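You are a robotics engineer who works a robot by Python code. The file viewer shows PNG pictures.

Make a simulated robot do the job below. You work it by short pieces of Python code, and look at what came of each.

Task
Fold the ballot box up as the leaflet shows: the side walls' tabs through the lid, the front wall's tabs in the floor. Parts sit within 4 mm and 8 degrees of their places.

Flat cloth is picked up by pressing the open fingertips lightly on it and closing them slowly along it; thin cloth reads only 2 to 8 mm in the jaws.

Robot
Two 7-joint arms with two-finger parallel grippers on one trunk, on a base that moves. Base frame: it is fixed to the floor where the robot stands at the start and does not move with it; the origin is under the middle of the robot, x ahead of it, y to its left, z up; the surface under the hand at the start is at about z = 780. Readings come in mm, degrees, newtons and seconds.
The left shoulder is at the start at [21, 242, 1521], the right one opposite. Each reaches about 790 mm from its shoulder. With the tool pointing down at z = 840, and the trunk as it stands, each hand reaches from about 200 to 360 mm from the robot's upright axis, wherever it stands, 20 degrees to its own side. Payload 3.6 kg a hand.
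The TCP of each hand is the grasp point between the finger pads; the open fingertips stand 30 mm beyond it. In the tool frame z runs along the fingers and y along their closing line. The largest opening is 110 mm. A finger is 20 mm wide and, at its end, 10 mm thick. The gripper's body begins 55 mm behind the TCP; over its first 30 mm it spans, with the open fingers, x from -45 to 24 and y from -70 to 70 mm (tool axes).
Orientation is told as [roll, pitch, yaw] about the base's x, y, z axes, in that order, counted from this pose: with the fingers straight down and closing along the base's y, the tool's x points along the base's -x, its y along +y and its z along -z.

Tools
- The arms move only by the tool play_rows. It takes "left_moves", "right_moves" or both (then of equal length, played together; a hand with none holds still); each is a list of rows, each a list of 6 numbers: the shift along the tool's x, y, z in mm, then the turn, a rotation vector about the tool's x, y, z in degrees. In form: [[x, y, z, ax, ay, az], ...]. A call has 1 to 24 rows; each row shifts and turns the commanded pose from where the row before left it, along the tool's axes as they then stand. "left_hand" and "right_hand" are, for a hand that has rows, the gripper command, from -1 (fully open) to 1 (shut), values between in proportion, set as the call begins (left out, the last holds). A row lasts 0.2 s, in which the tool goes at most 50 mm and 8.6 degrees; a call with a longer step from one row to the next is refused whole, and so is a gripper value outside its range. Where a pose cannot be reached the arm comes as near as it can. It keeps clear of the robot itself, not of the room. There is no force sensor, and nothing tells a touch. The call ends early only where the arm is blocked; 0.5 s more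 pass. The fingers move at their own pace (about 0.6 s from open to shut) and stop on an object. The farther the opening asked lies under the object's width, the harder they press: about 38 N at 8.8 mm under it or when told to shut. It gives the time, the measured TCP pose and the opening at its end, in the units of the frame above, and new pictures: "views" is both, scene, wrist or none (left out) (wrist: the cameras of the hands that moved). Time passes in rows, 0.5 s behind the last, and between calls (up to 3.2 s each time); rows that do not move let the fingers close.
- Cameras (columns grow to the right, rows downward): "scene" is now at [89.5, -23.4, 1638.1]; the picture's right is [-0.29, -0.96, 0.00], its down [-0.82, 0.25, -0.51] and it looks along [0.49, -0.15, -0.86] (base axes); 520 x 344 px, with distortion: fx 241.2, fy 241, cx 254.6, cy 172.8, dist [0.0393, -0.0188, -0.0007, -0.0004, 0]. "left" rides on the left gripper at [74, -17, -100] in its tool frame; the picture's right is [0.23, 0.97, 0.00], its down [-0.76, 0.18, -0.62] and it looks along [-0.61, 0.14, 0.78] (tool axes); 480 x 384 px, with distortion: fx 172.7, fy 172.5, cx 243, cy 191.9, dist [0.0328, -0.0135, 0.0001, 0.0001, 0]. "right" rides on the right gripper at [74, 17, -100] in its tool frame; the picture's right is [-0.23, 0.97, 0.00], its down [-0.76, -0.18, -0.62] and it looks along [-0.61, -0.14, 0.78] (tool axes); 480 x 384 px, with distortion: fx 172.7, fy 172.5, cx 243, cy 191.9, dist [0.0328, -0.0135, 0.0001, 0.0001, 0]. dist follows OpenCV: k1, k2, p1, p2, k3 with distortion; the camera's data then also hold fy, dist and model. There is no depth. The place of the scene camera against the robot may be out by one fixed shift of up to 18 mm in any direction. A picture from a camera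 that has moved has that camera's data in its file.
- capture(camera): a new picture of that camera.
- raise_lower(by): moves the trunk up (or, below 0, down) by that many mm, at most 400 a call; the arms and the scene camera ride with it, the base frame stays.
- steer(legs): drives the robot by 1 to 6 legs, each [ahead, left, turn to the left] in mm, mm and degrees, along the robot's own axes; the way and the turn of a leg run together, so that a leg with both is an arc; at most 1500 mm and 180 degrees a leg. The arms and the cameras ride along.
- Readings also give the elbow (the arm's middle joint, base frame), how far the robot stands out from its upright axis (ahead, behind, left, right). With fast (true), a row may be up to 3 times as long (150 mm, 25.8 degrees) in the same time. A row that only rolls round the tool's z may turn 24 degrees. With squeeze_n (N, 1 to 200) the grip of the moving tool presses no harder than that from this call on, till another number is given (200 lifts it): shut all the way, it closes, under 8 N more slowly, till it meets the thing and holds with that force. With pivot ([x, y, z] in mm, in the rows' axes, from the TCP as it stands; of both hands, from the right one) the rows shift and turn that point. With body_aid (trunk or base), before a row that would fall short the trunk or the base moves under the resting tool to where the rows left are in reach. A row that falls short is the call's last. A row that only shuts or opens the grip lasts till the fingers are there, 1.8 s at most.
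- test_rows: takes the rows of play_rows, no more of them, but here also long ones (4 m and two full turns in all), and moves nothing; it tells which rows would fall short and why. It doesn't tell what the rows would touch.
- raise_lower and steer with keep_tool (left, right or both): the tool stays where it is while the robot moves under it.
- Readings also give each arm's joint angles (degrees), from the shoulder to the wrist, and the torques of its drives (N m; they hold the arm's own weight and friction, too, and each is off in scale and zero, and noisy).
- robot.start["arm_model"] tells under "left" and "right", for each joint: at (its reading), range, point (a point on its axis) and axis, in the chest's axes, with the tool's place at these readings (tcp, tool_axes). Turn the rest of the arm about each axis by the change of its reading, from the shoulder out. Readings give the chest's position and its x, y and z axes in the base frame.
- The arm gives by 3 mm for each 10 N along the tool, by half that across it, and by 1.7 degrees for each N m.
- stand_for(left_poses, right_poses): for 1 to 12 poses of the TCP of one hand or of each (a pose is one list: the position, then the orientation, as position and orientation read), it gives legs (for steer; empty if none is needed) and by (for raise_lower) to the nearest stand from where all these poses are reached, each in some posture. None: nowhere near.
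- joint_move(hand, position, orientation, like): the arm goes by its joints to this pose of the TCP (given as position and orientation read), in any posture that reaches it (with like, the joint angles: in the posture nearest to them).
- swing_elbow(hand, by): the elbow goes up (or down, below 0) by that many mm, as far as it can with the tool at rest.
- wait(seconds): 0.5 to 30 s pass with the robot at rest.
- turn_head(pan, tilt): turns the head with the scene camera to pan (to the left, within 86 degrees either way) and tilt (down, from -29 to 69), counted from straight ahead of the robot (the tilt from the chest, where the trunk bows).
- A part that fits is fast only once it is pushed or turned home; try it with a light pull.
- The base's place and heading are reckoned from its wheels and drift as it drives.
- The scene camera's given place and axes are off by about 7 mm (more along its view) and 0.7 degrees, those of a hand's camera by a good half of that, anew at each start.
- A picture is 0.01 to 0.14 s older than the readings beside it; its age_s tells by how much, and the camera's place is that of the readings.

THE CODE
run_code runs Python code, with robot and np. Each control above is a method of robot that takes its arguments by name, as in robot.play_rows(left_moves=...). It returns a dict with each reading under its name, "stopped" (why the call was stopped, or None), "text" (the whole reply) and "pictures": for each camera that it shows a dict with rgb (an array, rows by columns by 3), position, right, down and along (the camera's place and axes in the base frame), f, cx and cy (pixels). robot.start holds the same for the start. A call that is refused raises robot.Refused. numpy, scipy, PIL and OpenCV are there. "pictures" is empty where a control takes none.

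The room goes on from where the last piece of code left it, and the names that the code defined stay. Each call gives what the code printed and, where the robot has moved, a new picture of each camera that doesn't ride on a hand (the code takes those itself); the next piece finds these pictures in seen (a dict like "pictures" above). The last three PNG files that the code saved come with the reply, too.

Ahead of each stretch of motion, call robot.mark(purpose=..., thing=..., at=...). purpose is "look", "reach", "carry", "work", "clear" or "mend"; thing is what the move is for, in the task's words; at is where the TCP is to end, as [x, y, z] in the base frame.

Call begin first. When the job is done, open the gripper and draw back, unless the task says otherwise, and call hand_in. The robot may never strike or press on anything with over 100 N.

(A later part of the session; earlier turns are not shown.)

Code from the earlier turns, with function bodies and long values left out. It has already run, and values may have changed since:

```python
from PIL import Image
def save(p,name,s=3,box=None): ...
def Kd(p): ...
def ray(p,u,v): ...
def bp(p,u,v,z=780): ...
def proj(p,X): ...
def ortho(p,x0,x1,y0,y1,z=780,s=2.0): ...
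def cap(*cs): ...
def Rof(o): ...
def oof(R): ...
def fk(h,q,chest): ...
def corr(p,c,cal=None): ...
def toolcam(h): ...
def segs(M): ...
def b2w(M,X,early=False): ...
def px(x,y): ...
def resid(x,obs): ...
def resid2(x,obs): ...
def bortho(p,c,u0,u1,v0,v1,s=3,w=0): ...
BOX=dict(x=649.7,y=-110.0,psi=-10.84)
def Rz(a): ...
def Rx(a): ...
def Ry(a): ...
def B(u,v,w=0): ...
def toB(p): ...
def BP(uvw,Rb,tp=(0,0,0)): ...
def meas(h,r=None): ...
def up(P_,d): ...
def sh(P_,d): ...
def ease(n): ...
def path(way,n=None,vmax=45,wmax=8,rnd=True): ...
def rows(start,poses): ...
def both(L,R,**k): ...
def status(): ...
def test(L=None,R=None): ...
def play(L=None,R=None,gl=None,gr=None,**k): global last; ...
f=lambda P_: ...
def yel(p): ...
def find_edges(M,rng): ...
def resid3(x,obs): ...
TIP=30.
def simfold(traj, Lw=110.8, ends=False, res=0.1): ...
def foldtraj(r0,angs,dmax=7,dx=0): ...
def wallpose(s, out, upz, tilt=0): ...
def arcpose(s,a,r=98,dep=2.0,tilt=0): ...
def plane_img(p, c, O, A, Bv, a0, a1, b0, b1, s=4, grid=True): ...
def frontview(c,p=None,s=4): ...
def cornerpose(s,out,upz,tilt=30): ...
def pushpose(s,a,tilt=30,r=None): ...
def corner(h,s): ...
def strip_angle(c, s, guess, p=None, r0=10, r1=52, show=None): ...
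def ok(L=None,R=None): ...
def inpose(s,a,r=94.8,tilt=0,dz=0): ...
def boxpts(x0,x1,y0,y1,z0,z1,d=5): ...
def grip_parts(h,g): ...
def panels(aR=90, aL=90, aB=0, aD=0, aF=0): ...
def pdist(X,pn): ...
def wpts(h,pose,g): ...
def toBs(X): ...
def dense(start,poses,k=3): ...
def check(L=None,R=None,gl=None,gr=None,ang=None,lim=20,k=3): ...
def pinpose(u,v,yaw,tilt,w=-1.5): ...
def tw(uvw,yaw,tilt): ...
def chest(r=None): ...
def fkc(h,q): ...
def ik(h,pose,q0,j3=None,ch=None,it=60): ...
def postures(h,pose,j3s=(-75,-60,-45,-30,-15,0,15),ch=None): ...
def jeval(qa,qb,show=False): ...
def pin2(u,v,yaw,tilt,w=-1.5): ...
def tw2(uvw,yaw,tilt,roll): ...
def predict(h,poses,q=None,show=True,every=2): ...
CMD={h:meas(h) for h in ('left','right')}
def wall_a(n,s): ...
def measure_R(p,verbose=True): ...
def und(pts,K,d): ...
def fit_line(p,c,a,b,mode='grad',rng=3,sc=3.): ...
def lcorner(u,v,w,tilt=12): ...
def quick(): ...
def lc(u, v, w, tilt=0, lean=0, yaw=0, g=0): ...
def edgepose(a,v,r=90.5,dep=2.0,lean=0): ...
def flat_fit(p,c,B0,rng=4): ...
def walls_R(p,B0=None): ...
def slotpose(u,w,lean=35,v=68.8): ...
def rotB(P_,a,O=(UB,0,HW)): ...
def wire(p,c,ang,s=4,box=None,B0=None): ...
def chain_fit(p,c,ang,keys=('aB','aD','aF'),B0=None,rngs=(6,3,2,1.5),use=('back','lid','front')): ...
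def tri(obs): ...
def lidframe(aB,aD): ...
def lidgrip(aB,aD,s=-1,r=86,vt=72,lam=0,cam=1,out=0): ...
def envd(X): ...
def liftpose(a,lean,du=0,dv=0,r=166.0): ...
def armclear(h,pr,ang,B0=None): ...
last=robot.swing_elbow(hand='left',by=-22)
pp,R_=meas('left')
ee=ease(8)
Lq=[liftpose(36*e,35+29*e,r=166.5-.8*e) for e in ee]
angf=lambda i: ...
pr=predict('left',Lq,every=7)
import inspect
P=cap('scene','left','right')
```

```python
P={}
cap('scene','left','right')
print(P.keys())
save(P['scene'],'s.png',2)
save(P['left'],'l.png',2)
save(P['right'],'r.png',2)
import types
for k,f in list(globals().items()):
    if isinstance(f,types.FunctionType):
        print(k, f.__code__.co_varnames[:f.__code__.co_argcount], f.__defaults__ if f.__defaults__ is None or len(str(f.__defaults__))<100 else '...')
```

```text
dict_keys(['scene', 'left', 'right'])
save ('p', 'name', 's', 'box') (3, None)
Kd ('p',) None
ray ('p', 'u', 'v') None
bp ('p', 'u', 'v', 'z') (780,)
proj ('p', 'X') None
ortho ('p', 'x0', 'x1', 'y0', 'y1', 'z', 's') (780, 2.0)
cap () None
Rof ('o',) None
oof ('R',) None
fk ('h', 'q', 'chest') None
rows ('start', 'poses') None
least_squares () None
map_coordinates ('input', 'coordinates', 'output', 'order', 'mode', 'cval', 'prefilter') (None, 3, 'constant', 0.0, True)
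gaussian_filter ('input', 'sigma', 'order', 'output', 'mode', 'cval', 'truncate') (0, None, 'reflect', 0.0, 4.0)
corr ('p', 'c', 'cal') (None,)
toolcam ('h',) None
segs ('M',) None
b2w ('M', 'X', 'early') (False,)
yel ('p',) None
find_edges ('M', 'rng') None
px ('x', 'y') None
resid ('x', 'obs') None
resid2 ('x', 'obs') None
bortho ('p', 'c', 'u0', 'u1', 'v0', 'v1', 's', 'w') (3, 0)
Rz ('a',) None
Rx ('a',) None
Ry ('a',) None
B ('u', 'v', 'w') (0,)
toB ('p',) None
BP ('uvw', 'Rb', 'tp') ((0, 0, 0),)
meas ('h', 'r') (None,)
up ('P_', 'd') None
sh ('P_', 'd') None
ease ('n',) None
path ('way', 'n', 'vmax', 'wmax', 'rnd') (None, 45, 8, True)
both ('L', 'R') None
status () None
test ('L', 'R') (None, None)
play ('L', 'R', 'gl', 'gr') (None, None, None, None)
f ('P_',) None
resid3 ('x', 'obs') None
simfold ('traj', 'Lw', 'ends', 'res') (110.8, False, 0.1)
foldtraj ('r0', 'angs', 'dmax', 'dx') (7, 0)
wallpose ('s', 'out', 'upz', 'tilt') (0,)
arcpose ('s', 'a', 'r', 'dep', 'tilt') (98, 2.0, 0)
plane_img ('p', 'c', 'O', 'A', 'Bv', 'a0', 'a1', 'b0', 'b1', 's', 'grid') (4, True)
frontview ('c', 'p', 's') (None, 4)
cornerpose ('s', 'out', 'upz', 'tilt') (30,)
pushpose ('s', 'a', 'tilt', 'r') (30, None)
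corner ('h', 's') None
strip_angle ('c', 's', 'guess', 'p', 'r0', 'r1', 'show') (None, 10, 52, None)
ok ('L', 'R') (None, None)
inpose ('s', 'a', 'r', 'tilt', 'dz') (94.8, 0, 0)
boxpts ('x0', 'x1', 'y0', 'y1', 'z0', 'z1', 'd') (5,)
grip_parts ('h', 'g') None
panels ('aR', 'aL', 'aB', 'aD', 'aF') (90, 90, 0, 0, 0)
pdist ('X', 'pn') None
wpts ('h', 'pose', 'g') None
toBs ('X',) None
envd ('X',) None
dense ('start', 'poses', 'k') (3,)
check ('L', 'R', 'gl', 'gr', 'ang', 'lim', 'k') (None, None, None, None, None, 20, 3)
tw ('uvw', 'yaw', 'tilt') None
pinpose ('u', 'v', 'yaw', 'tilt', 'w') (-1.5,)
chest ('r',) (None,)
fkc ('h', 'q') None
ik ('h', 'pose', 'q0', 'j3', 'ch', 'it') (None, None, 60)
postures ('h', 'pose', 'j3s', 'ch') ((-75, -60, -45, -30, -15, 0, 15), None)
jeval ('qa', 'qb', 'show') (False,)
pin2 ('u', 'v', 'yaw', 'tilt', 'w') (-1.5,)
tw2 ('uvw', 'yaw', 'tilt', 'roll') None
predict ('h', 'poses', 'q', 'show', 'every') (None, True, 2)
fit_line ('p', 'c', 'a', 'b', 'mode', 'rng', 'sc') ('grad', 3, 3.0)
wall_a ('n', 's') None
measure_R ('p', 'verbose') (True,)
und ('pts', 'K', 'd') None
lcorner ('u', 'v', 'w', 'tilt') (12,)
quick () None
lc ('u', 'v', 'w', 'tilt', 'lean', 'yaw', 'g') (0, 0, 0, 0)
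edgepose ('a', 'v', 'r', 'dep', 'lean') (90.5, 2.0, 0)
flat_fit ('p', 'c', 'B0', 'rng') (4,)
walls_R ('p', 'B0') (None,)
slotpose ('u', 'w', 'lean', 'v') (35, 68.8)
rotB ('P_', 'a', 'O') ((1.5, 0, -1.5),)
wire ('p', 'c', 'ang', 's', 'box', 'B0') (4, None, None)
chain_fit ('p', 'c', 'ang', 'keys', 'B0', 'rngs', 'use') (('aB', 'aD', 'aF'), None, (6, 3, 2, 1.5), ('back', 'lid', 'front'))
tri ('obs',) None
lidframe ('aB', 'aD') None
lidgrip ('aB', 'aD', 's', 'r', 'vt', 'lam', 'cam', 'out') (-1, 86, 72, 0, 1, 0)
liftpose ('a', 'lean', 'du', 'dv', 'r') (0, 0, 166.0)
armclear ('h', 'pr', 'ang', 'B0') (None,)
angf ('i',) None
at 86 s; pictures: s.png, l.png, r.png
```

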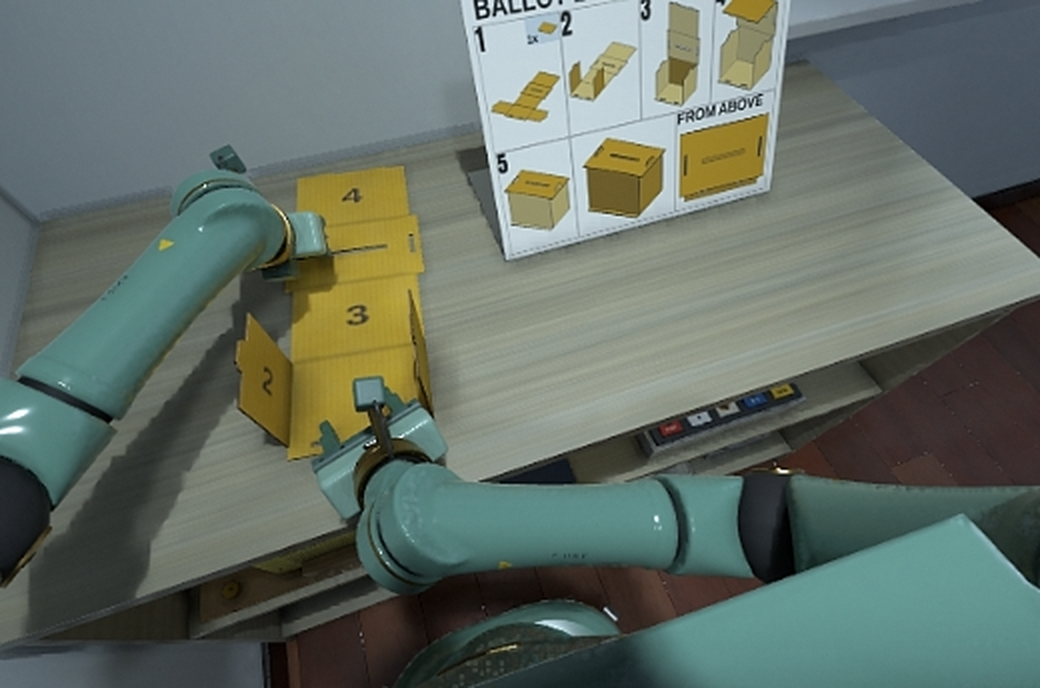

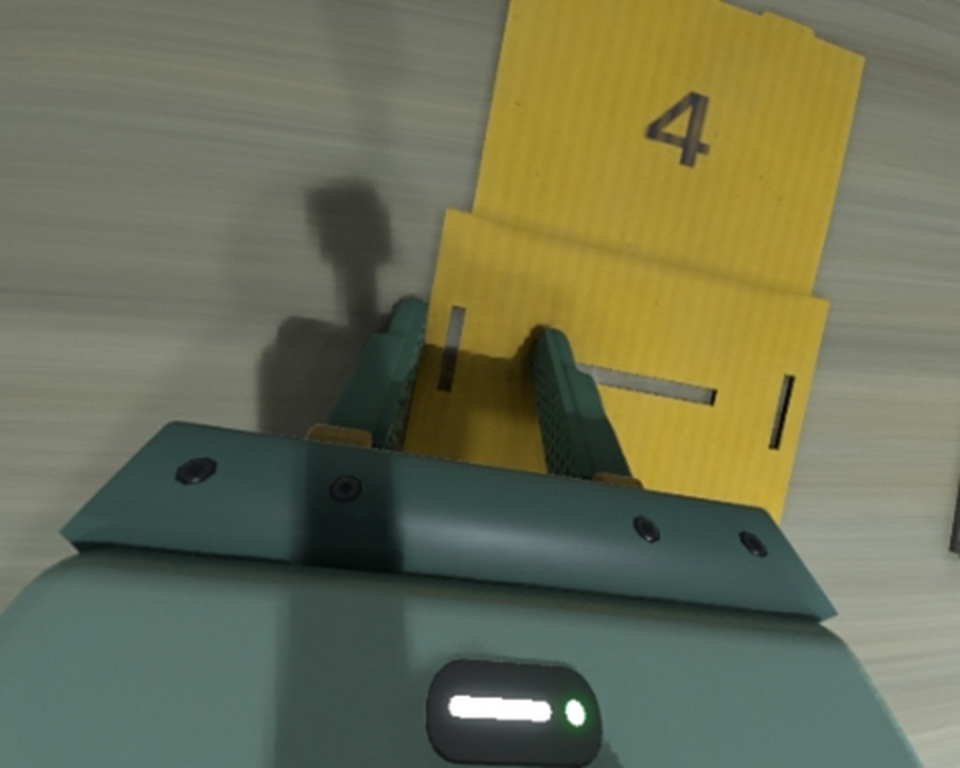

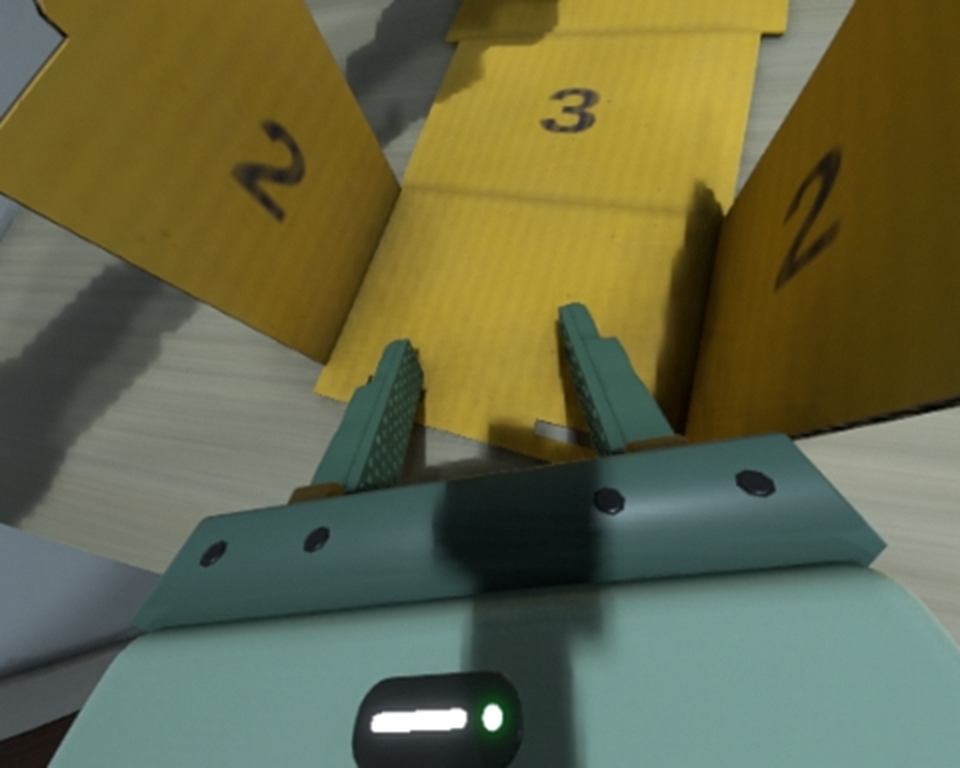

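```python
status()
print(len(Lq), [np.round(p[0],1) for p in Lq])
ok(Lq)
robot.mark(purpose="work",thing="back wall",at=[float(x) for x in Lq[-1][0]])
play(Lq)
cap('scene','left','right')
save(P['scene'],'s.png',4,(80,40,300,260))
save(P['left'],'l.png',2)
save(P['right'],'r.png',2)
```

```text
left pos [818.4 -78.4 810.3] box [157.9  68.9  26.8] ori [-0.1, 35.0, 167.6] err(box) [-0.4  0.9  0.2] [ 0.1 -0.  -0. ] grip 45.6
   q [56.1, 12.3, -52.7, 63.1, 42.5, -71.0, -124.7] tq [12.94, 0.48, 3.57, 3.95, 0.03, -0.05, -0.06] elbow [489.1, 127.0, 989.8]
right pos [547.2 -96.4 807.5] box [-103.2   -6.4   24. ] ori [0.1, 55.8, -167.6] err(box) [0.7 1.4 4.5] [ 0.3 -0.8  0.3] grip 60.7
   q [24.4, 7.8, -72.9, 104.5, 126.1, 84.1, 36.5] tq [2.69, -1.98, 0.78, 2.61, 0.89, 0.91, -0.04] elbow [283.5, -397.4, 886.8]
t 85.7 chest [196.7, -129.6, 1186.3] stopped None []
8 [array([817.9, -78.8, 817.1]), array([815. , -78.2, 829.5]), array([810.2, -77.1, 844.5]), array([803.9, -75.8, 859. ]), array([796.2, -74.1, 872.8]), array([787.2, -72.1, 885.8]), array([779.1, -70.4, 895.6]), array([774.8, -69.4, 900.2])]
every row is in reach
left pos [775.5 -68.7 900. ] box [114.   69.3 116.5] ori [0.2, 64.2, 168.0] err(box) [ 0.6  0.9 -0.2] [-0.1 -0.2  0.1] grip 45.5
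   q [42.2, 24.1, -50.6, 97.4, 10.3, -66.0, -106.8] tq [12.1, 1.07, 4.28, 6.02, -0.42, 0.36, -0.09] elbow [434.3, 195.2, 950.5]
right pos [547.9 -96.2 807.5] box [-102.6   -6.1   24. ] ori [0.0, 55.8, -167.6] err(box) [1.4 1.8 4.5] [ 0.3 -0.7  0.4] grip 60.7
   q [24.4, 7.8, -72.9, 104.5, 126.2, 84.1, 36.5] tq [2.11, -2.06, 0.54, 2.28, 0.91, 0.88, 0.0] elbow [283.5, -397.4, 886.8]
t 87.6 chest [197.5, -129.4, 1186.5] stopped None []
at 88 s; pictures: scene, s.png, l.png, r.png
```

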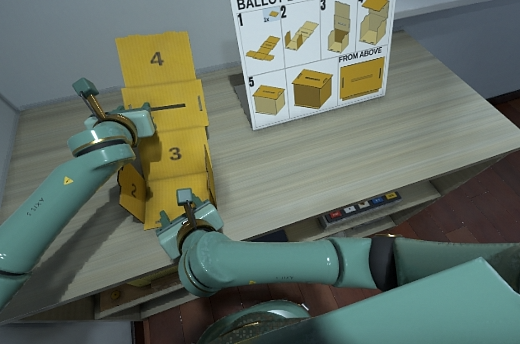

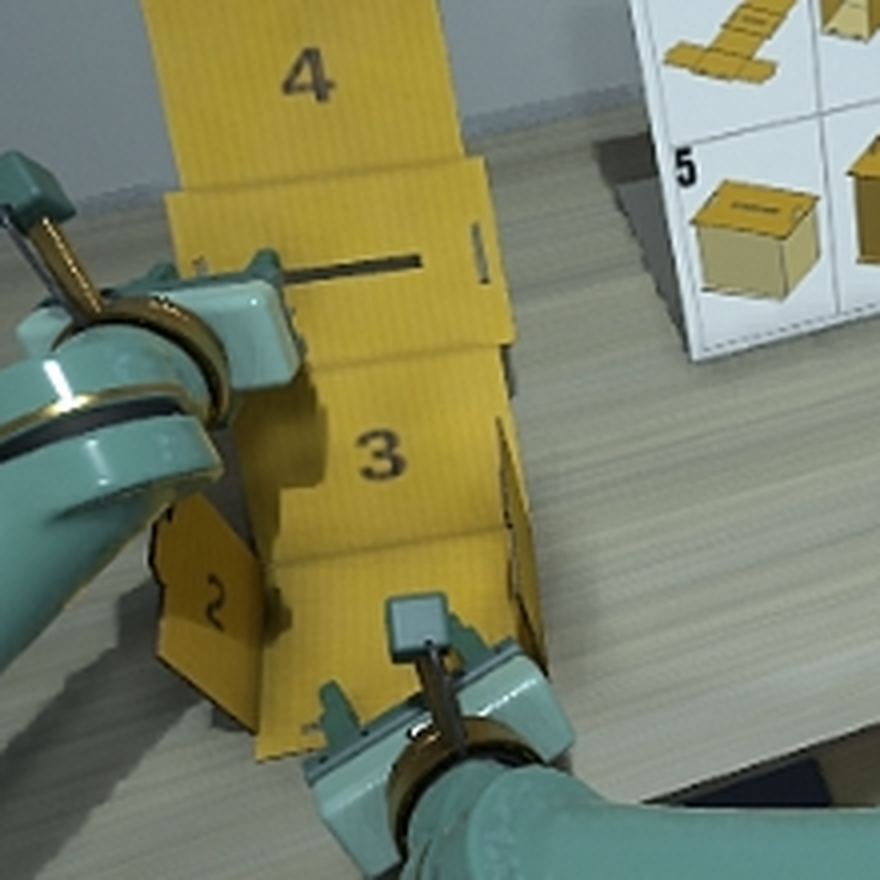

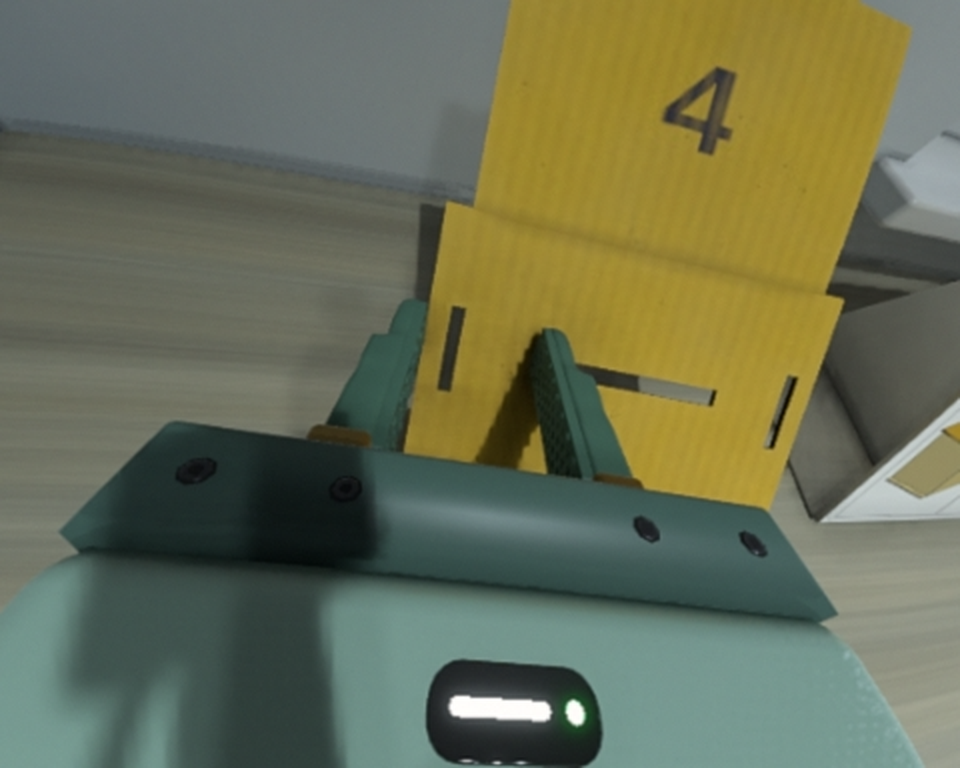

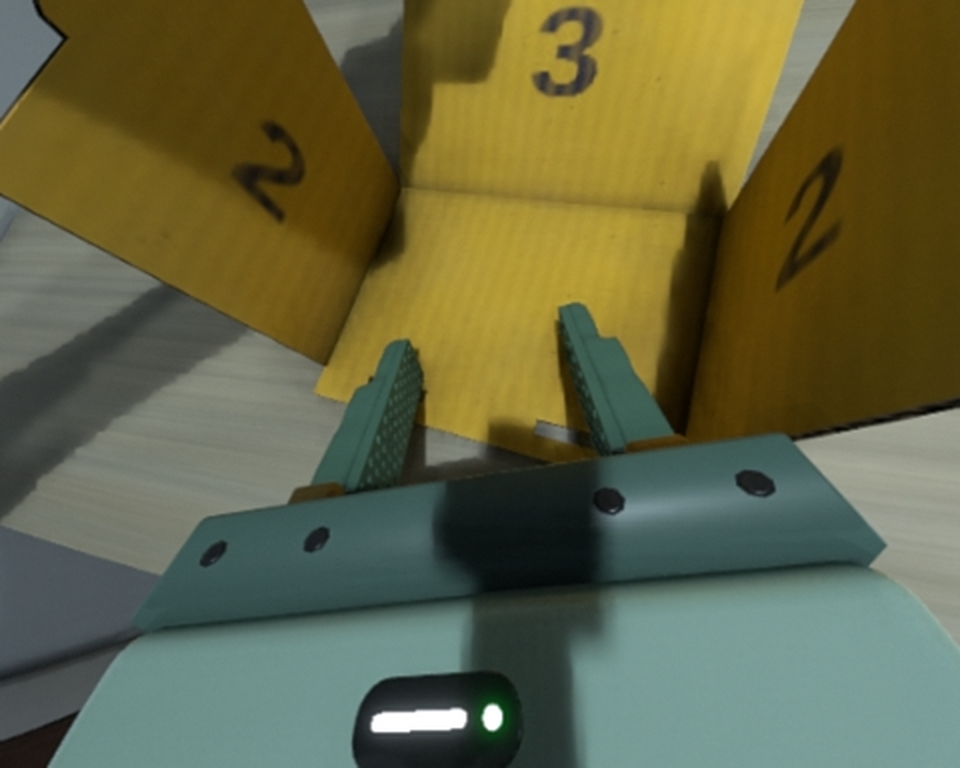

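```python
ang0=dict(aR=90,aL=90,aB=33,aD=6,aF=0)
for c in ['scene','left']:
    try:
        r=chain_fit(P[c],c,dict(ang0))
        print(c,r)
    except Exception as e:
        print(c,'err',e)
print(BOX)
```

```text
scene ({'aR': 90.0, 'aL': 90.0, 'aB': 35.2, 'aD': 1.1, 'aF': 0.2}, 131, 0.09)
left ({'aR': 90.0, 'aL': 90.0, 'aB': 36.5, 'aD': -1.2, 'aF': 0.6}, 84, 0.09)
{'x': 649.4, 'y': -112.1, 'psi': -12.3}
at 88 s; pictures: none, as the robot has not moved
```

```python
B00=dict(BOX)
def shifted(du,dv,dpsi=0):
    p=Rz(B00['psi'])@np.array([du,dv,0.])
    return dict(x=B00['x']+p[0],y=B00['y']+p[1],psi=B00['psi']+dpsi)
g=lidgrip(35.5,0.5,s=-1,r=86,vt=72,cam=-1)
print(g[0],toB(g[0]),oof(g[1]))
print(np.round(Rz(-BOX['psi'])@g[1],2))
lf=lidframe(35.5,0.5); print(lf)
print(postures('right',g))
pr=predict('right',[g],q=[50,11,-25,55,138,-84,-40])
print(type(pr),pr)
try: print(armclear('right',pr,dict(aR=90,aL=90,aB=35.5,aD=.5,aF=0)))
except Exception as e: print('e',e)
import dis
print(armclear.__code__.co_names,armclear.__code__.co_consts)
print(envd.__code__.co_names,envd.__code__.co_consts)
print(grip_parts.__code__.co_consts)
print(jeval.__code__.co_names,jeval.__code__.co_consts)
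```

```text
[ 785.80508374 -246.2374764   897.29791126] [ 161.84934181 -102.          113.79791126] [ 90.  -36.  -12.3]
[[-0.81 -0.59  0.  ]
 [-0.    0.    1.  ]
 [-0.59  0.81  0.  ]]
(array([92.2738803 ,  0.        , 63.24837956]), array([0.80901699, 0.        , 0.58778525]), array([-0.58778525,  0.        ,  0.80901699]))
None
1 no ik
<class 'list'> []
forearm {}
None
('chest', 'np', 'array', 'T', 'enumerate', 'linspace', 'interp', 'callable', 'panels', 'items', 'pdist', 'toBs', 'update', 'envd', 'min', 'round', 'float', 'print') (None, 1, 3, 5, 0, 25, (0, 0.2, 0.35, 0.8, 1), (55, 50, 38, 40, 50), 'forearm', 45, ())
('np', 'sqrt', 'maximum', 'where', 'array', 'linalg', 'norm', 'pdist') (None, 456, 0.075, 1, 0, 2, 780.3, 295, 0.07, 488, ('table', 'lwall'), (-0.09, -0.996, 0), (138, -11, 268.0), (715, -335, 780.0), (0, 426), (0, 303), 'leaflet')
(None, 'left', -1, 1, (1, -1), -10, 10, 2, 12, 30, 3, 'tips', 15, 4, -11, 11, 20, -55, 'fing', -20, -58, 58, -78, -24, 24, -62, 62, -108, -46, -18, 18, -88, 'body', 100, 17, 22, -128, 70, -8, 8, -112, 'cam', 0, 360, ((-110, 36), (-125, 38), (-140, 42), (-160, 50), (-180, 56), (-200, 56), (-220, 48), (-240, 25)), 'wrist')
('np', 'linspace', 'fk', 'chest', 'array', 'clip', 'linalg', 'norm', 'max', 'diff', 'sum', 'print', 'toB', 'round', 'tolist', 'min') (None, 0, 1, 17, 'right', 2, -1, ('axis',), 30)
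at 88 s; pictures: none, as the robot has not moved
```

```python
print(robot.start['arm_model']['right'])
q0=[50,11,-25,55,138,-84,-40]
for du,dv,dps in [(-55,-15,0),(-55,-35,0),(-55,-25,-5),(-55,-25,-10),(-45,-25,-10),(-40,-10,-10),(-55,0,-10)]:
    BOX.update(shifted(du,dv,dps))
    g=lidgrip(35.5,0.5,s=-1,r=86,vt=72,cam=-1)
    print('---',du,dv,dps,np.round(g[0]))
    for j3 in (-45,-25,-10,0):
        try: 
            r=ik('right',g,np.array(q0,float),j3)
            print(j3,r)
        except Exception as e: print('err',e)
BOX.update(B00)
```

```text
5.01953688e+02, -2.78649841e+02, -2.17617869e+02],
       [ 5.17049387e+02, -2.25811587e+02, -2.15320312e+02]]), array([ 340.81218628, -442.99498655,  918.18425933]))
0 (array([ 33.09043466,   4.74703559,   0.        ,  67.8814903 ,
       120.32752437, -90.18342186,  -6.70678191]), array([[ 1.95000000e+01, -1.73600000e+02,  3.00000000e-01],
       [ 1.95010204e+01, -2.41600000e+02,  3.00076998e-01],
       [ 7.04651882e+01, -2.49380596e+02, -7.78638912e+01],
       [ 2.13804861e+02, -2.67457891e+02, -2.44253072e+02],
       [ 3.09736984e+02, -2.72569463e+02, -2.55151224e+02],
       [ 5.01842437e+02, -2.78603988e+02, -2.17564801e+02],
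       [ 5.16941189e+02, -2.25766601e+02, -2.15267349e+02]]), array([ 343.17741684, -414.20236406,  913.40518043]))
--- -45 -25 -10 [ 711. -283.  897.]
-45 (array([ 44.95590986,  27.21331108, -45.        ,  64.33290485,
       157.57576367, -61.46478817, -31.45227308]), array([[ 1.95000000e+01, -1.73600000e+02,  3.00000000e-01],
       [ 1.95023810e+01, -2.41600000e+02,  3.00430459e-01],
       [ 7.83432047e+01, -2.84446845e+02, -5.86011425e+01],
       [ 2.36891921e+02, -3.65985461e+02, -1.88108551e+02],
       [ 3.29854513e+02, -3.51980508e+02, -2.10684815e+02],
       [ 5.11794857e+02, -2.79722002e+02, -2.16169312e+02],
       [ 5.26901235e+02, -2.26887076e+02, -2.13865416e+02]]), array([ 363.53346279, -515.48617407,  965.54978214]))
-25 (array([ 38.49103402,  18.74647698, -25.        ,  64.38761551,
       139.24319145, -71.8500993 , -19.46119889]), array([[ 1.95000000e+01, -1.73600000e+02,  3.00000000e-01],
       [ 1.95016486e+01, -2.41600000e+02,  3.00202881e-01],
       [ 7.46989803e+01, -2.71722112e+02, -6.90784892e+01],
       [ 2.26639690e+02, -3.30242902e+02, -2.17563330e+02],
       [ 3.21610994e+02, -3.23293703e+02, -2.34297433e+02],
       [ 5.11685569e+02, -2.79768023e+02, -2.16108678e+02],
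       [ 5.26780540e+02, -2.26929810e+02, -2.13805409e+02]]), array([ 352.9701795 , -478.40264003,  937.92214093]))
-10 (array([ 35.86638466,  10.61341203, -10.        ,  64.3448205 ,
       127.5274451 , -82.47196762, -12.02296587]), array([[ 1.95000000e+01, -1.73600000e+02,  3.00000000e-01],
       [ 1.95013448e+01, -2.41600000e+02,  3.00134306e-01],
       [ 7.34387826e+01, -2.58876806e+02, -7.42636289e+01],
       [ 2.23104001e+02, -2.94126902e+02, -2.32112173e+02],
       [ 3.18785939e+02, -2.94299595e+02, -2.45997667e+02],
       [ 5.11789674e+02, -2.79720370e+02, -2.16153663e+02],
       [ 5.26885878e+02, -2.26882269e+02, -2.13855914e+02]]), array([ 351.23807941, -441.8936612 ,  924.04652407]))
0 (array([ 35.32155911,   4.72483346,   0.        ,  64.39734032,
       120.67126741, -90.4955704 ,  -7.86683728]), array([[ 1.95000000e+01, -1.73600000e+02,  3.00000000e-01],
       [ 1.95012814e+01, -2.41600000e+02,  3.00121820e-01],
       [ 7.34715561e+01, -2.49344233e+02, -7.58229778e+01],
       [ 2.23184313e+02, -2.67336609e+02, -2.36511418e+02],
       [ 3.18836951e+02, -2.72786875e+02, -2.49501311e+02],
       [ 5.11685751e+02, -2.79689390e+02, -2.16104371e+02],
       [ 5.26786084e+02, -2.26852370e+02, -2.13808884e+02]]), array([ 353.54895776, -415.19865229,  919.6780188 ]))
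--- -40 -10 -10 [ 719. -269.  897.]
-45 (array([ 45.99814982,  24.74620686, -45.        ,  62.282987  ,
       156.15303384, -61.07248303, -31.36242137]), array([[ 1.95000000e+01, -1.73600000e+02,  3.00000000e-01],
       [ 1.95024964e+01, -2.41600000e+02,  3.00474821e-01],
       [ 8.06766148e+01, -2.80823181e+02, -5.87483130e+01],
       [ 2.43944539e+02, -3.53518430e+02, -1.87656791e+02],
       [ 3.36733125e+02, -3.38597529e+02, -2.10361747e+02],
       [ 5.18292763e+02, -2.65341866e+02, -2.15195546e+02],
       [ 5.33399579e+02, -2.12507053e+02, -2.12891927e+02]]), array([ 371.87353441, -503.84748751,  964.95315801]))
-25 (array([ 39.77861936,  16.43977517, -25.        ,  62.30737171,
       137.62327738, -71.44367185, -19.79625038]), array([[ 1.95000000e+01, -1.73600000e+02,  3.00000000e-01],
       [ 1.95017965e+01, -2.41600000e+02,  3.00241593e-01],
       [ 7.69742498e+01, -2.68129232e+02, -6.86969104e+01],
       [ 2.33611513e+02, -3.18117974e+02, -2.15408544e+02],
       [ 3.28370480e+02, -3.09971118e+02, -2.32793509e+02],
       [ 5.18250794e+02, -2.65378206e+02, -2.15169708e+02],
       [ 5.33357986e+02, -2.12543693e+02, -2.12861676e+02]]), array([ 361.44389726, -467.12205908,  939.02197375]))
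-10 (array([ 37.24506484,   8.56217222, -10.        ,  62.29400345,
       125.77819717, -81.84121562, -12.77058469]), array([[ 1.95000000e+01, -1.73600000e+02,  3.00000000e-01],
       [ 1.95015048e+01, -2.41600000e+02,  3.00168592e-01],
       [ 7.55560785e+01, -2.55571651e+02, -7.33895032e+01],
       [ 2.29656143e+02, -2.83081150e+02, -2.28485626e+02],
       [ 3.25175855e+02, -2.81626837e+02, -2.43376550e+02],
       [ 5.18290990e+02, -2.65342920e+02, -2.15180114e+02],
       [ 5.33387984e+02, -2.12505046e+02, -2.12882339e+02]]), array([ 359.39912886, -431.66438628,  926.66423631]))
0 (array([ 36.7164759 ,   2.88953278,   0.        ,  62.35563406,
       118.79659846, -89.58085472,  -8.94297075]), array([[ 1.95000000e+01, -1.73600000e+02,  3.00000000e-01],
       [ 1.95014436e+01, -2.41600000e+02,  3.00154992e-01],
       [ 7.54285206e+01, -2.46351598e+02, -7.46469889e+01],
       [ 2.29286455e+02, -2.57362880e+02, -2.32015656e+02],
       [ 3.24862163e+02, -2.60823115e+02, -2.46199479e+02],
       [ 5.18169613e+02, -2.65333398e+02, -2.15126224e+02],
       [ 5.33275568e+02, -2.12497871e+02, -2.12833355e+02]]), array([ 361.27990155, -406.0009527 ,  923.22210596]))
--- -55 0 -10 [ 707. -256.  897.]
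-45 (array([ 43.65121518,  25.46637106, -45.        ,  67.37746272,
       153.66578544, -57.23643579, -31.21695245]), array([[ 1.95000000e+01, -1.73600000e+02,  3.00000000e-01],
       [ 1.95022353e+01, -2.41600000e+02,  3.00377898e-01],
       [ 7.78617666e+01, -2.81888982e+02, -6.08425127e+01],
       [ 2.35071409e+02, -3.57180901e+02, -1.95655958e+02],
       [ 3.27250396e+02, -3.36861795e+02, -2.16585324e+02],
       [ 5.04601591e+02, -2.53796820e+02, -2.17236009e+02],
       [ 5.19708107e+02, -2.00961929e+02, -2.14932212e+02]]), array([ 361.58175906, -506.42160282,  958.35158815]))
-25 (array([ 36.87284384,  16.4585122 , -25.        ,  67.43318003,
       134.97042508, -68.67344707, -18.67612355]), array([[ 1.95000000e+01, -1.73600000e+02,  3.00000000e-01],
       [ 1.95014617e+01, -2.41600000e+02,  3.00158956e-01],
       [ 7.33969597e+01, -2.68158879e+02, -7.15148204e+01],
       [ 2.22385411e+02, -3.18218043e+02, -2.25965238e+02],
       [ 3.17156335e+02, -3.05919100e+02, -2.40630774e+02],
       [ 5.04486892e+02, -2.53854413e+02, -2.17174626e+02],
       [ 5.19580182e+02, -2.01015649e+02, -2.14872968e+02]]), array([ 348.84585648, -465.86465144,  930.23734031]))
-10 (array([ 34.10759829,   7.80372495, -10.        ,  67.39255725,
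       123.41092039, -80.12819186, -11.31191793]), array([[ 1.95000000e+01, -1.73600000e+02,  3.00000000e-01],
       [ 1.95011396e+01, -2.41600000e+02,  3.00096171e-01],
       [ 7.15376508e+01, -2.54345153e+02, -7.64934750e+01],
       [ 2.17111526e+02, -2.78984060e+02, -2.40077035e+02],
       [ 3.12981538e+02, -2.74746289e+02, -2.51860584e+02],
       [ 5.04591693e+02, -2.53797008e+02, -2.17214715e+02],
       [ 5.19688647e+02, -2.00959100e+02, -2.14917431e+02]]), array([ 345.80357449, -426.07799462,  917.04994018]))
0 (array([ 33.52596586,   1.55746942,   0.        ,  67.46095037,
       116.75598582, -88.63765158,  -7.35077664]), array([[ 1.95000000e+01, -1.73600000e+02,  3.00000000e-01],
       [ 1.95010715e+01, -2.41600000e+02,  3.00084948e-01],
       [ 7.12172226e+01, -2.44176707e+02, -7.77145950e+01],
       [ 2.16186923e+02, -2.50114718e+02, -2.43566746e+02],
       [ 3.12224970e+02, -2.51809364e+02, -2.54598144e+02],
       [ 5.04442454e+02, -2.53778929e+02, -2.17151919e+02],
       [ 5.19551345e+02, -2.00944299e+02, -2.14857734e+02]]), array([ 347.48303954, -397.22346306,  913.72896495]))
at 88 s; pictures: none, as the robot has not moved
```

```python
AM=robot.start['arm_model']
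print(type(AM['right']), AM['right'].keys() if isinstance(AM['right'],dict) else len(AM['right']))
try:
    print([j['range'] for j in AM['right']['joints']]); print([j['range'] for j in AM['left']['joints']])
except Exception as e: print(str(AM['right'])[:600])
def handclear(h,pose,g,ang=None):
    out={}
    W=wpts(h,pose,g)
    for k,X in W.items():
        for e,d in envd(X).items():
            out[(k,e)]=float(np.min(d))
        if ang is not None:
            for n,pn in panels(**ang).items():
                out[(k,n)]=float(np.min(pdist(toBs(X),pn)))
    return out
def low(d,lim=30): return {f'{a}/{b}':round(v) for (a,b),v in sorted(d.items(),key=lambda x:x[1]) if v<lim}
for du,dv,dps in [(-55,-15,0),(-55,-35,0),(-50,-25,-5),(-45,-25,-10),(-55,0,-10)]:
    BOX.update(shifted(du,dv,dps))
    print('---',du,dv,dps,BOX)
    for aB,aD in [(35.5,0),(60,0),(90,0),(90,45),(90,82)]:
        g=lidgrip(aB,aD,s=-1,r=86,vt=72,cam=-1)
        r=ik('right',g,np.array([45,11,-20,60,135,-80,-40 if aD==0 else -50-aD],float),-20)
        print(aB,aD,None if r is None else np.round(r[0]),low(handclear('right',g,40),45))
BOX.update(B00)
```

```text
<class 'dict'> dict_keys(['at', 'range', 'point', 'axis', 'slides', 'tcp', 'tool_axes'])
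{'at': [24.46, -5.72, 22.19, 88.24, 112.02, 139.23, 103.48], 'range': [[-66.0, 170.0], [-23.0, 147.0], [-147.0, 147.0], [2.0, 144.0], [-164.0, 164.0], [-164.0, 164.0], [-172.0, 172.0]], 'point': [[19.5, -173.6, 0.3], [19.5, -241.6, 0.3], [58.1, -232.3, -84.5], [173.2, -221.5, -272.1], [264.7, -252.6, -269.2], [435.2, -325.5, -206.2], [435.4, -325.5, -261.2]], 'axis': [[0.0, -1.0, 0.0001], [-0.9101, 0.0, -0.4144], [0.4123, 0.0996, -0.9056], [-0.3055, -0.9213, -0.2405], [0.8706, -0.3726, 0.3213], [0.8442, 0.202, -0.4965], [0.0043, 0.0002, -1.0]], 'slides': [False, False, False, False, False, Fal
--- -55 -15 0 {'x': np.float64(592.4670376119359), 'y': np.float64(-115.03901237140524), 'psi': -12.3}
35.5 0 [ 49.   8. -20.  44. 138. -91. -17.] {'body/leaflet': -1, 'wrist/leaflet': 11, 'fing/leaflet': 30}
60 0 [ 35.  15. -20.  80. 131. -80. -25.] {}
90 0 [ 20.  22. -20. 108. 122. -70. -46.] {}
90 45 [  9.  23. -20. 117. 119. -67. -95.] {}
90 82 [   2.   21.  -20.  113.  121.  -68. -143.] {}
--- -55 -35 0 {'x': np.float64(588.2064298864364), 'y': np.float64(-134.5799238601105), 'psi': -12.3}
35.5 0 [ 48.  11. -20.  45. 141. -93. -16.] {'body/leaflet': -1, 'wrist/leaflet': 13, 'fing/leaflet': 16}
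60 0 [ 35.  18. -20.  81. 134. -81. -26.] {}
90 0 [ 20.  26. -20. 109. 127. -69. -49.] {}
90 45 [  8.  28. -20. 117. 124. -65. -99.] {}
90 82 [   2.   26.  -20.  114.  125.  -67. -145.] {}
--- -50 -25 -5 {'x': np.float64(595.2219616213624), 'y': np.float64(-125.87462004713275), 'psi': -17.3}
35.5 0 [ 43.  13. -20.  55. 137. -84. -16.] {'body/leaflet': 2, 'fing/leaflet': 23, 'wrist/leaflet': 32}
60 0 [ 31.  19. -20.  86. 129. -73. -26.] {}
90 0 [ 17.  25. -20. 113. 118. -62. -47.] {}
90 45 [  5.  24. -20. 121. 114. -60. -97.] {}
90 82 [  -2.   22.  -20.  116.  117.  -61. -145.] {}
--- -45 -25 -10 {'x': np.float64(600.1071894935387), 'y': np.float64(-126.93977197850764), 'psi': -22.3}
35.5 0 [ 37.  16. -20.  64. 135. -75. -16.] {'body/leaflet': 15, 'fing/leaflet': 30}
60 0 [ 27.  22. -20.  92. 125. -64. -27.] {}
90 0 [ 14.  25. -20. 117. 111. -56. -46.] {}
90 45 [  2.  22. -20. 124. 106. -55. -95.] {}
90 82 [  -5.   19.  -20.  119.  110.  -56. -145.] {}
--- -55 0 -10 {'x': np.float64(595.6624934060604), 'y': np.float64(-100.38332875487629), 'psi': -22.3}
35.5 0 [ 36.  14. -20.  67. 131. -72. -16.] {'body/leaflet': 22, 'fing/leaflet': 43}
60 0 [ 26.  18. -20.  94. 120. -64. -25.] {}
90 0 [ 12.  18. -20. 118. 104. -59. -42.] {}
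90 45 [  0.  15. -20. 124.  99. -59. -92.] {}
90 82 [  -7.   12.  -20.  119.  103.  -59. -142.] {}
at 88 s; pictures: none, as the robot has not moved
```

```python
def xf(pose,Ba,Bb):
    Rr=Rz(Bb['psi']-Ba['psi']); a=np.array([Ba['x'],Ba['y'],0]); b=np.array([Bb['x'],Bb['y'],0])
    return (Rr@(pose[0]-a)+b, Rr@pose[1])
print(type(CMD['left']),type(Lq[0]))
angN=dict(aR=90,aL=90,aB=36,aD=0,aF=0)
for a,lean in [(36,64),(38,64),(40,64),(42,64)]:
    print(a,lean,low(handclear('left',liftpose(a,lean,r=165.7),45.5,dict(angN,aB=a)),22))
for du,dv,dps in [(-55,0,-10),(-50,-15,-10),(-45,-15,-15),(-45,0,-15),(-40,0,-20),(-40,-20,-20),(-30,0,-20)]:
    Bn=shifted(du,dv,dps)
    Ls=[xf(CMD['left'],B00,shifted(du*e,dv*e,dps*e)) for e in ease(6)]
    pr=predict('left',Ls,show=False)
    BOX.update(Bn)
    g=lidgrip(35.5,0.5,s=-1,r=86,vt=72,cam=-1); g2=lidgrip(35.5,0.5,s=-1,r=86,vt=72,cam=-1,out=35)
    c=B(-121,-81); 
    print(du,dv,dps,'corner margin',round(c[0]-456-.075*c[1]),'R',low(handclear('right',g,40),45),low(handclear('right',g2,40),45))
    BOX.update(B00)
    print('    L',[np.round(x) if hasattr(x,'shape') and x.ndim==1 else '' for x in pr[-1]] if pr else None)
```

```text
<class 'tuple'> <class 'tuple'>
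36 64 {'tips/lid': -1, 'fing/lid': 13, 'body/L': 14, 'wrist/Ltab': 19}
38 64 {'tips/lid': -1, 'body/L': 13, 'fing/lid': 13}
40 64 {'tips/lid': -1, 'fing/lid': 14, 'body/L': 14}
42 64 {'tips/lid': -1, 'fing/lid': 14, 'body/L': 16}
-55 0 -10 corner margin 7 R {'body/leaflet': 22, 'fing/leaflet': 44} {'body/leaflet': 31, 'fing/leaflet': 44}
    L [array([  40.,   31.,  -54.,  108.,   14.,  -62., -111.]), '', array([417., 229., 953.])]
-50 -15 -10 corner margin 10 R {'body/leaflet': 19, 'fing/leaflet': 37} {'body/leaflet': 28, 'fing/leaflet': 37}
    L [array([  40.,   28.,  -54.,  106.,   13.,  -63., -111.]), '', array([421., 215., 949.])]
-45 -15 -15 corner margin 12 R {'body/leaflet': 31, 'fing/leaflet': 43} {'body/leaflet': 43}
    L [array([  44.,   29.,  -57.,  103.,   16.,  -57., -115.]), '', array([433., 217., 959.])]
-45 0 -15 corner margin 14 R {'body/leaflet': 30} {'body/leaflet': 41}
    L [array([  44.,   31.,  -56.,  104.,   17.,  -56., -116.]), '', array([431., 228., 964.])]
-40 0 -20 corner margin 17 R {'body/leaflet': 43} {}
    L [array([  47.,   31.,  -59.,  101.,   21.,  -50., -121.]), '', array([442., 229., 974.])]
-40 -20 -20 corner margin 14 R {} {}
    L [array([  47.,   28.,  -60.,  100.,   19.,  -52., -120.]), '', array([445., 213., 968.])]
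-30 0 -20 corner margin 27 R {'body/leaflet': 34, 'fing/leaflet': 44} {}
    L [array([  48.,   30.,  -60.,   99.,   21.,  -48., -122.]), '', array([448., 224., 977.])]
at 88 s; pictures: none, as the robot has not moved
```

```python
for du,dv,dps in [(-45,-15,-15),(-38,-20,-18),(-32,-20,-20)]:
    BOX.update(shifted(du,dv,dps))
    print('---',du,dv,dps,{k:round(float(v),1) for k,v in BOX.items()})
    for aB,aD in [(36,0),(60,0),(90,0),(90,45),(90,82)]:
        g=lidgrip(aB,aD,s=-1,r=86,vt=72,cam=-1)
        s=''
        for j3 in (-60,-35,-10):
            r=ik('right',g,np.array([35,15,j3,80,135,-70,-30 if aD==0 else -50-aD],float),j3)
            s+=' '+('None' if r is None else str(np.round(r[0]).astype(int).tolist())+' e'+str(np.round(r[2]).astype(int).tolist()))
        print(aB,aD,s,low(handclear('right',g,40),45))
BOX.update(B00)
```

```text
--- -45 -15 -15 {'x': 602.2, 'y': -117.2, 'psi': -27.3}
36 0  [48, 35, -60, 74, 173, -45, -47] e[354, -551, 985] [36, 26, -35, 74, 144, -55, -27] e[332, -511, 941] [30, 12, -10, 74, 123, -74, -12] e[322, -444, 909] {'body/leaflet': 32, 'fing/leaflet': 44}
60 0  [45, 44, -60, 98, 164, -27, -68] e[324, -587, 999] [30, 33, -35, 98, 130, -41, -38] e[294, -541, 941] [21, 13, -10, 98, 113, -69, -20] e[275, -445, 891] {}
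90 0  [37, 49, -60, 121, 133, -9, -80] e[287, -602, 994] [18, 36, -35, 121, 103, -31, -48] e[241, -548, 930] [6, 8, -10, 121, 99, -69, -39] e[202, -411, 873] {}
90 45  [27, 47, -60, 127, 100, -4, -105] e[254, -589, 967] [7, 33, -35, 127, 93, -30, -94] e[191, -526, 911] [-7, 1, -10, 127, 96, -73, -90] e[138, -365, 875] {}
90 82  [19, 43, -60, 121, 150, -7, 161] e[228, -572, 946] [0, 29, -35, 121, 103, -31, -150] e[157, -505, 902] [-13, -1, -10, 121, 99, -72, -140] e[106, -350, 883] {}
--- -38 -20 -18 {'x': 608.0, 'y': -123.5, 'psi': -30.3}
36 0  [46, 38, -60, 77, 175, -41, -51] e[344, -561, 986] [34, 29, -35, 77, 145, -51, -28] e[321, -521, 941] [28, 13, -10, 77, 122, -70, -12] e[311, -451, 905] {'body/leaflet': 37, 'fing/leaflet': 42}
60 0  [44, 46, -60, 101, 166, -23, -73] e[316, -594, 1001] [28, 35, -35, 101, 129, -37, -38] e[285, -548, 943] [19, 14, -10, 101, 111, -65, -20] e[266, -451, 890] {}
90 0  [36, 49, -60, 123, 121, -4, -72] e[283, -603, 994] [17, 37, -35, 123, 97, -27, -44] e[236, -550, 930] [5, 8, -10, 123, 96, -66, -39] e[195, -410, 873] {}
90 45  [26, 46, -60, 128, 30, -3, -36] e[251, -588, 965] [6, 32, -35, 128, 86, -27, -90] e[185, -523, 910] [-8, -1, -10, 128, 93, -71, -91] e[131, -357, 877] {}
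90 82  [18, 43, -60, 122, 169, -3, 139] e[224, -569, 943] [-1, 28, -35, 122, 99, -27, -149] e[152, -500, 901] [-14, -3, -10, 122, 97, -70, -142] e[100, -342, 886] {}
--- -32 -20 -20 {'x': 613.9, 'y': -124.8, 'psi': -32.3}
36 0  [46, 39, -60, 78, 176, -38, -53] e[340, -564, 987] [34, 29, -35, 78, 144, -48, -29] e[316, -524, 940] [27, 14, -10, 78, 121, -67, -12] e[305, -453, 904] {'body/leaflet': 39, 'fing/leaflet': 41}
60 0  [43, 47, -60, 102, 168, -20, -76] e[313, -595, 1001] [28, 35, -35, 102, 127, -34, -38] e[282, -550, 943] [18, 14, -10, 102, 109, -62, -20] e[261, -451, 889] {}
90 0  [36, 49, -60, 123, 90, -2, -41] e[283, -602, 992] [17, 36, -35, 123, 91, -26, -40] e[234, -547, 928] [4, 7, -10, 123, 93, -65, -38] e[192, -404, 872] {}
90 45  [25, 45, -60, 128, 175, 5, 173] e[250, -583, 960] [5, 31, -35, 128, 80, -26, -86] e[183, -516, 906] [-9, -3, -10, 128, 90, -70, -91] e[128, -346, 878] {}
90 82  [17, 41, -60, 122, 48, 2, -104] e[224, -564, 938] [-2, 27, -35, 122, 94, -26, -146] e[150, -493, 898] [-15, -5, -10, 122, 95, -68, -142] e[98, -331, 887] {}
at 88 s; pictures: none, as the robot has not moved
```

```python
SH=(-45,-15,-14); B1=shifted(*SH)
def fkp(h,q):
    r=fk(h,np.array(q,float),chest())
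    return r
r=fkp('right',last['right']['joints'] if 'right' in last and isinstance(last['right'],dict) and 'joints' in last['right'] else [24.4,7.8,-72.9,104.5,126.2,84.1,36.5])
print([np.shape(x) for x in r]); print(r[0]); print(meas('right')[0])
print([k for k in last.keys()])
print({k:(v if not hasattr(v,'shape') else v.shape) for k,v in last['right'].items()} if 'right' in last else '')
```

```text
[(3,), (3, 3), (7, 3)]
[544.52628583 -96.1478171  807.46726873]
[547.9 -96.2 807.5]
['stopped', 'text', 't', 'left_position', 'left_orientation', 'left_grip_width', 'left_joint angles', 'left_joint torques', 'left_elbow', 'right_position', 'right_orientation', 'right_grip_width', 'right_joint angles', 'right_joint torques', 'right_elbow', "left joints allow a turn about the tool's z of", 'trunk travel left (down, up)', 'robot x, y, heading', 'stands out', 'chest position', 'chest axes', 'head pan, tilt', 'pictures']
at 88 s; pictures: none, as the robot has not moved
```

```python
def Q(h): return np.array(last[h+'_joint angles'],float)
def jline(h,qa,qb,g,ang,n=21,show=False):
    worst={}
    for t in np.linspace(0,1,n):
        q=qa+(qb-qa)*t; r=fkp(h,q)
        d=handclear(h,(r[0],r[1]),g,ang)
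        for k,v in d.items():
            if v<worst.get(k,1e9): worst[k]=v
        if show and int(round(t*(n-1)))%2==0: print(round(t,2),np.round(r[0]),np.round(toB(r[0])),np.round(r[1][:,2],2),low(d,40))
    return worst
BOX.update(B1)
G2=lidgrip(35.5,0.5,s=-1,r=86,vt=72,cam=-1,out=50)
qG2=ik('right',G2,np.array([30,14,-15,74,125,-70,-12.]),-15)[0]; print('G2',np.round(G2[0]),np.round(qG2))
BOX.update(B00)
R0p=CMD['right']
for d,dy in [((-70,0,70),0),((-90,-100,70),0),((-100,-200,60),0),((-80,-230,80),20),((-60,-260,90),30),((-40,-260,100),40)]:
    S=(R0p[0]+np.array(d,float),Rz(dy)@R0p[1])
    way=path([R0p,up(R0p,25),(R0p[0]+np.array([-70,0,55.]),R0p[1]),S]) if d[1] else path([R0p,up(R0p,25),S])
    pr=predict('right',way,show=False)
    if len(pr)<len(way): print(d,'short',len(pr),len(way)); continue
    qS=pr[-1][0]
    BOX.update(B1)
    w=jline('right',qS,qG2,40,angN)
    print(d,dy,len(way),np.round(qS),np.round(pr[-1][2]),low(w,45))
    BOX.update(B00)
```

```text
G2 [ 680. -325.  897.] [ 29.  22. -15.  75. 135. -73. -15.]
(-70, 0, 70) 0 4 [ 19.   7. -77. 122. 113. 105.  21.] [ 255. -391.  878.] {'body/R': -1, 'body/Rtab': -1, 'tips/lid': -1, 'fing/lid': -1, 'wrist/R': -1, 'body/lid': -1, 'fing/R': -1, 'fing/Rtab': 0, 'wrist/Rtab': 0, 'body/back': 10, 'tips/front': 13, 'fing/front': 16, 'tips/R': 21, 'cam/R': 22, 'cam/Rtab': 28, 'fing/back': 31, 'tips/Rtab': 37, 'body/front': 39, 'body/leaflet': 44}
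(-90, -100, 70) 0 7 [ 17.  28. -74. 138. 118. 100.  26.] [ 228. -497.  899.] {'fing/R': -1, 'tips/lid': -1, 'fing/Rtab': -1, 'tips/R': -1, 'fing/lid': -1, 'body/Rtab': -1, 'body/R': 0, 'tips/Rtab': 1, 'tips/front': 5, 'fing/front': 13, 'body/lid': 25, 'body/back': 38, 'body/leaflet': 44}
(-100, -200, 60) 0 9 [ 15.  52. -71. 145. 128.  83.  45.] [ 201. -604.  974.] {'tips/lid': 2, 'fing/lid': 15, 'tips/front': 17, 'fing/front': 34, 'tips/R': 43, 'fing/R': 44, 'body/leaflet': 44}
(-80, -230, 80) 20 9 [ 24.  70. -66. 144. 160.  47.  47.] [ 206. -660. 1062.] {'tips/lid': 25, 'tips/front': 37, 'fing/lid': 42, 'body/leaflet': 44}
(-60, -260, 90) 30 10 [  34.   78.  -68.  138. -172.   25.   36.] [ 206. -675. 1108.] {'tips/leaflet': -1, 'fing/leaflet': -1, 'tips/table': 14, 'cam/table': 22, 'fing/table': 22, 'tips/lid': 30, 'body/leaflet': 30, 'body/table': 39}
(-40, -260, 100) 40 10 [  56.   78.  -84.  132. -128.   18.   -2.] [ 229. -677. 1123.] {'tips/leaflet': -1, 'fing/leaflet': -1, 'tips/lid': 24, 'body/leaflet': 29, 'cam/table': 35, 'tips/table': 37, 'fing/lid': 42, 'fing/table': 44, 'tips/front': 44}
at 88 s; pictures: none, as the robot has not moved
```

```python
import itertools,time
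t0=time.time()
Sc=[]
for d,dy in [((-70,0,90),0),((-75,-60,80),0),((-80,-110,70),0),((-80,-110,110),0),((-70,-150,80),0),((-70,-150,80),-15),((-70,-110,80),-20)]:
    S=(R0p[0]+np.array(d,float),Rz(dy)@R0p[1])
    way=path([R0p,up(R0p,25),(R0p[0]+np.array([-65,0,55.]),R0p[1]),S]) if d[1] else path([R0p,up(R0p,25),S])
    pr=predict('right',way,show=False)
    if len(pr)==len(way): Sc.append((d,dy,pr[-1][0]))
BOX.update(B1)
Gc=[]
for e in [(-60,0,0),(-100,-20,0),(-140,-20,0),(-100,-50,20),(-140,-50,20),(-180,-20,20)]:
    G3=(G2[0]+np.array(e,float),G2[1])
    r=ik('right',G3,qG2,-15)
    if r is not None: Gc.append((e,r[0])); print(e,np.round(r[0]),np.round(r[2]))
for (d,dy,qS),(e,qG) in itertools.product(Sc,Gc):
    w=jline('right',qS,qG,40,angN,n=11)
    m=min(w.values())
    if m>10: print(d,dy,e,round(m),low(w,45))
BOX.update(B00)
print(time.time()-t0)
```

```text
(-60, 0, 0) [ 18.  28. -15.  90. 136. -66. -15.] [ 247. -518.  912.]
(-100, -20, 0) [ 11.  35. -15.  97. 142. -63. -20.] [ 210. -549.  926.]
(-140, -20, 0) [  3.  41. -15. 104. 146. -58. -26.] [ 174. -569.  941.]
(-100, -50, 20) [ 11.  41. -15.  97. 149. -63. -21.] [ 209. -576.  947.]
(-140, -50, 20) [  3.  48. -15. 104. 154. -58. -28.] [ 175. -598.  967.]
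(-180, -20, 20) [ -5.  50. -15. 114. 152. -50. -34.] [ 145. -601.  975.]
(-80, -110, 110) 0 (-180, -20, 20) 13 {'tips/Rtab': 13, 'tips/R': 18, 'fing/Rtab': 21, 'fing/R': 27}
(-70, -150, 80) 0 (-60, 0, 0) 24 {'tips/R': 24, 'fing/R': 24, 'fing/Rtab': 32, 'tips/Rtab': 33, 'tips/lid': 34, 'fing/lid': 40, 'body/Rtab': 42}
(-70, -150, 80) 0 (-100, -20, 0) 22 {'tips/R': 22, 'fing/R': 28, 'tips/Rtab': 34, 'fing/Rtab': 35}
(-70, -150, 80) 0 (-140, -20, 0) 23 {'tips/R': 23, 'fing/R': 31, 'tips/Rtab': 36, 'fing/Rtab': 37}
(-70, -150, 80) 0 (-100, -50, 20) 24 {'tips/R': 24, 'fing/R': 30, 'tips/Rtab': 37, 'fing/Rtab': 38}
(-70, -150, 80) 0 (-140, -50, 20) 29 {'tips/R': 29, 'fing/R': 38, 'tips/Rtab': 40, 'fing/Rtab': 43}
(-70, -150, 80) 0 (-180, -20, 20) 33 {'tips/R': 33, 'tips/Rtab': 41, 'fing/R': 42, 'fing/Rtab': 44}
(-70, -150, 80) -15 (-60, 0, 0) 21 {'tips/lid': 21, 'fing/lid': 29, 'body/Rtab': 30, 'tips/R': 31, 'fing/R': 32, 'body/R': 32, 'fing/Rtab': 38, 'tips/Rtab': 45}
(-70, -150, 80) -15 (-100, -20, 0) 31 {'fing/R': 31, 'tips/R': 35, 'tips/lid': 36, 'body/Rtab': 38, 'body/R': 41, 'fing/Rtab': 42, 'fing/lid': 44}
(-70, -150, 80) -15 (-140, -20, 0) 35 {'fing/R': 35, 'tips/R': 36, 'fing/Rtab': 44}
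(-70, -150, 80) -15 (-100, -50, 20) 35 {'fing/R': 35, 'tips/R': 38, 'tips/lid': 38, 'body/Rtab': 43, 'fing/Rtab': 44}
(-70, -150, 80) -15 (-140, -50, 20) 41 {'fing/R': 41, 'tips/R': 41}
(-70, -150, 80) -15 (-180, -20, 20) 43 {'tips/R': 43}
(-70, -110, 80) -20 (-140, -20, 0) 11 {'fing/R': 11, 'tips/R': 12, 'body/Rtab': 14, 'fing/Rtab': 15, 'body/R': 18, 'tips/Rtab': 19, 'tips/lid': 31, 'tips/back': 37, 'fing/lid': 43}
(-70, -110, 80) -20 (-140, -50, 20) 15 {'tips/R': 15, 'fing/R': 16, 'fing/Rtab': 18, 'body/Rtab': 20, 'body/R': 20, 'tips/Rtab': 22, 'tips/lid': 32, 'tips/back': 39}
(-70, -110, 80) -20 (-180, -20, 20) 16 {'fing/R': 16, 'tips/R': 16, 'fing/Rtab': 18, 'tips/Rtab': 22, 'body/R': 24, 'body/Rtab': 28}
4.8515849113464355
at 88 s; pictures: none, as the robot has not moved
```

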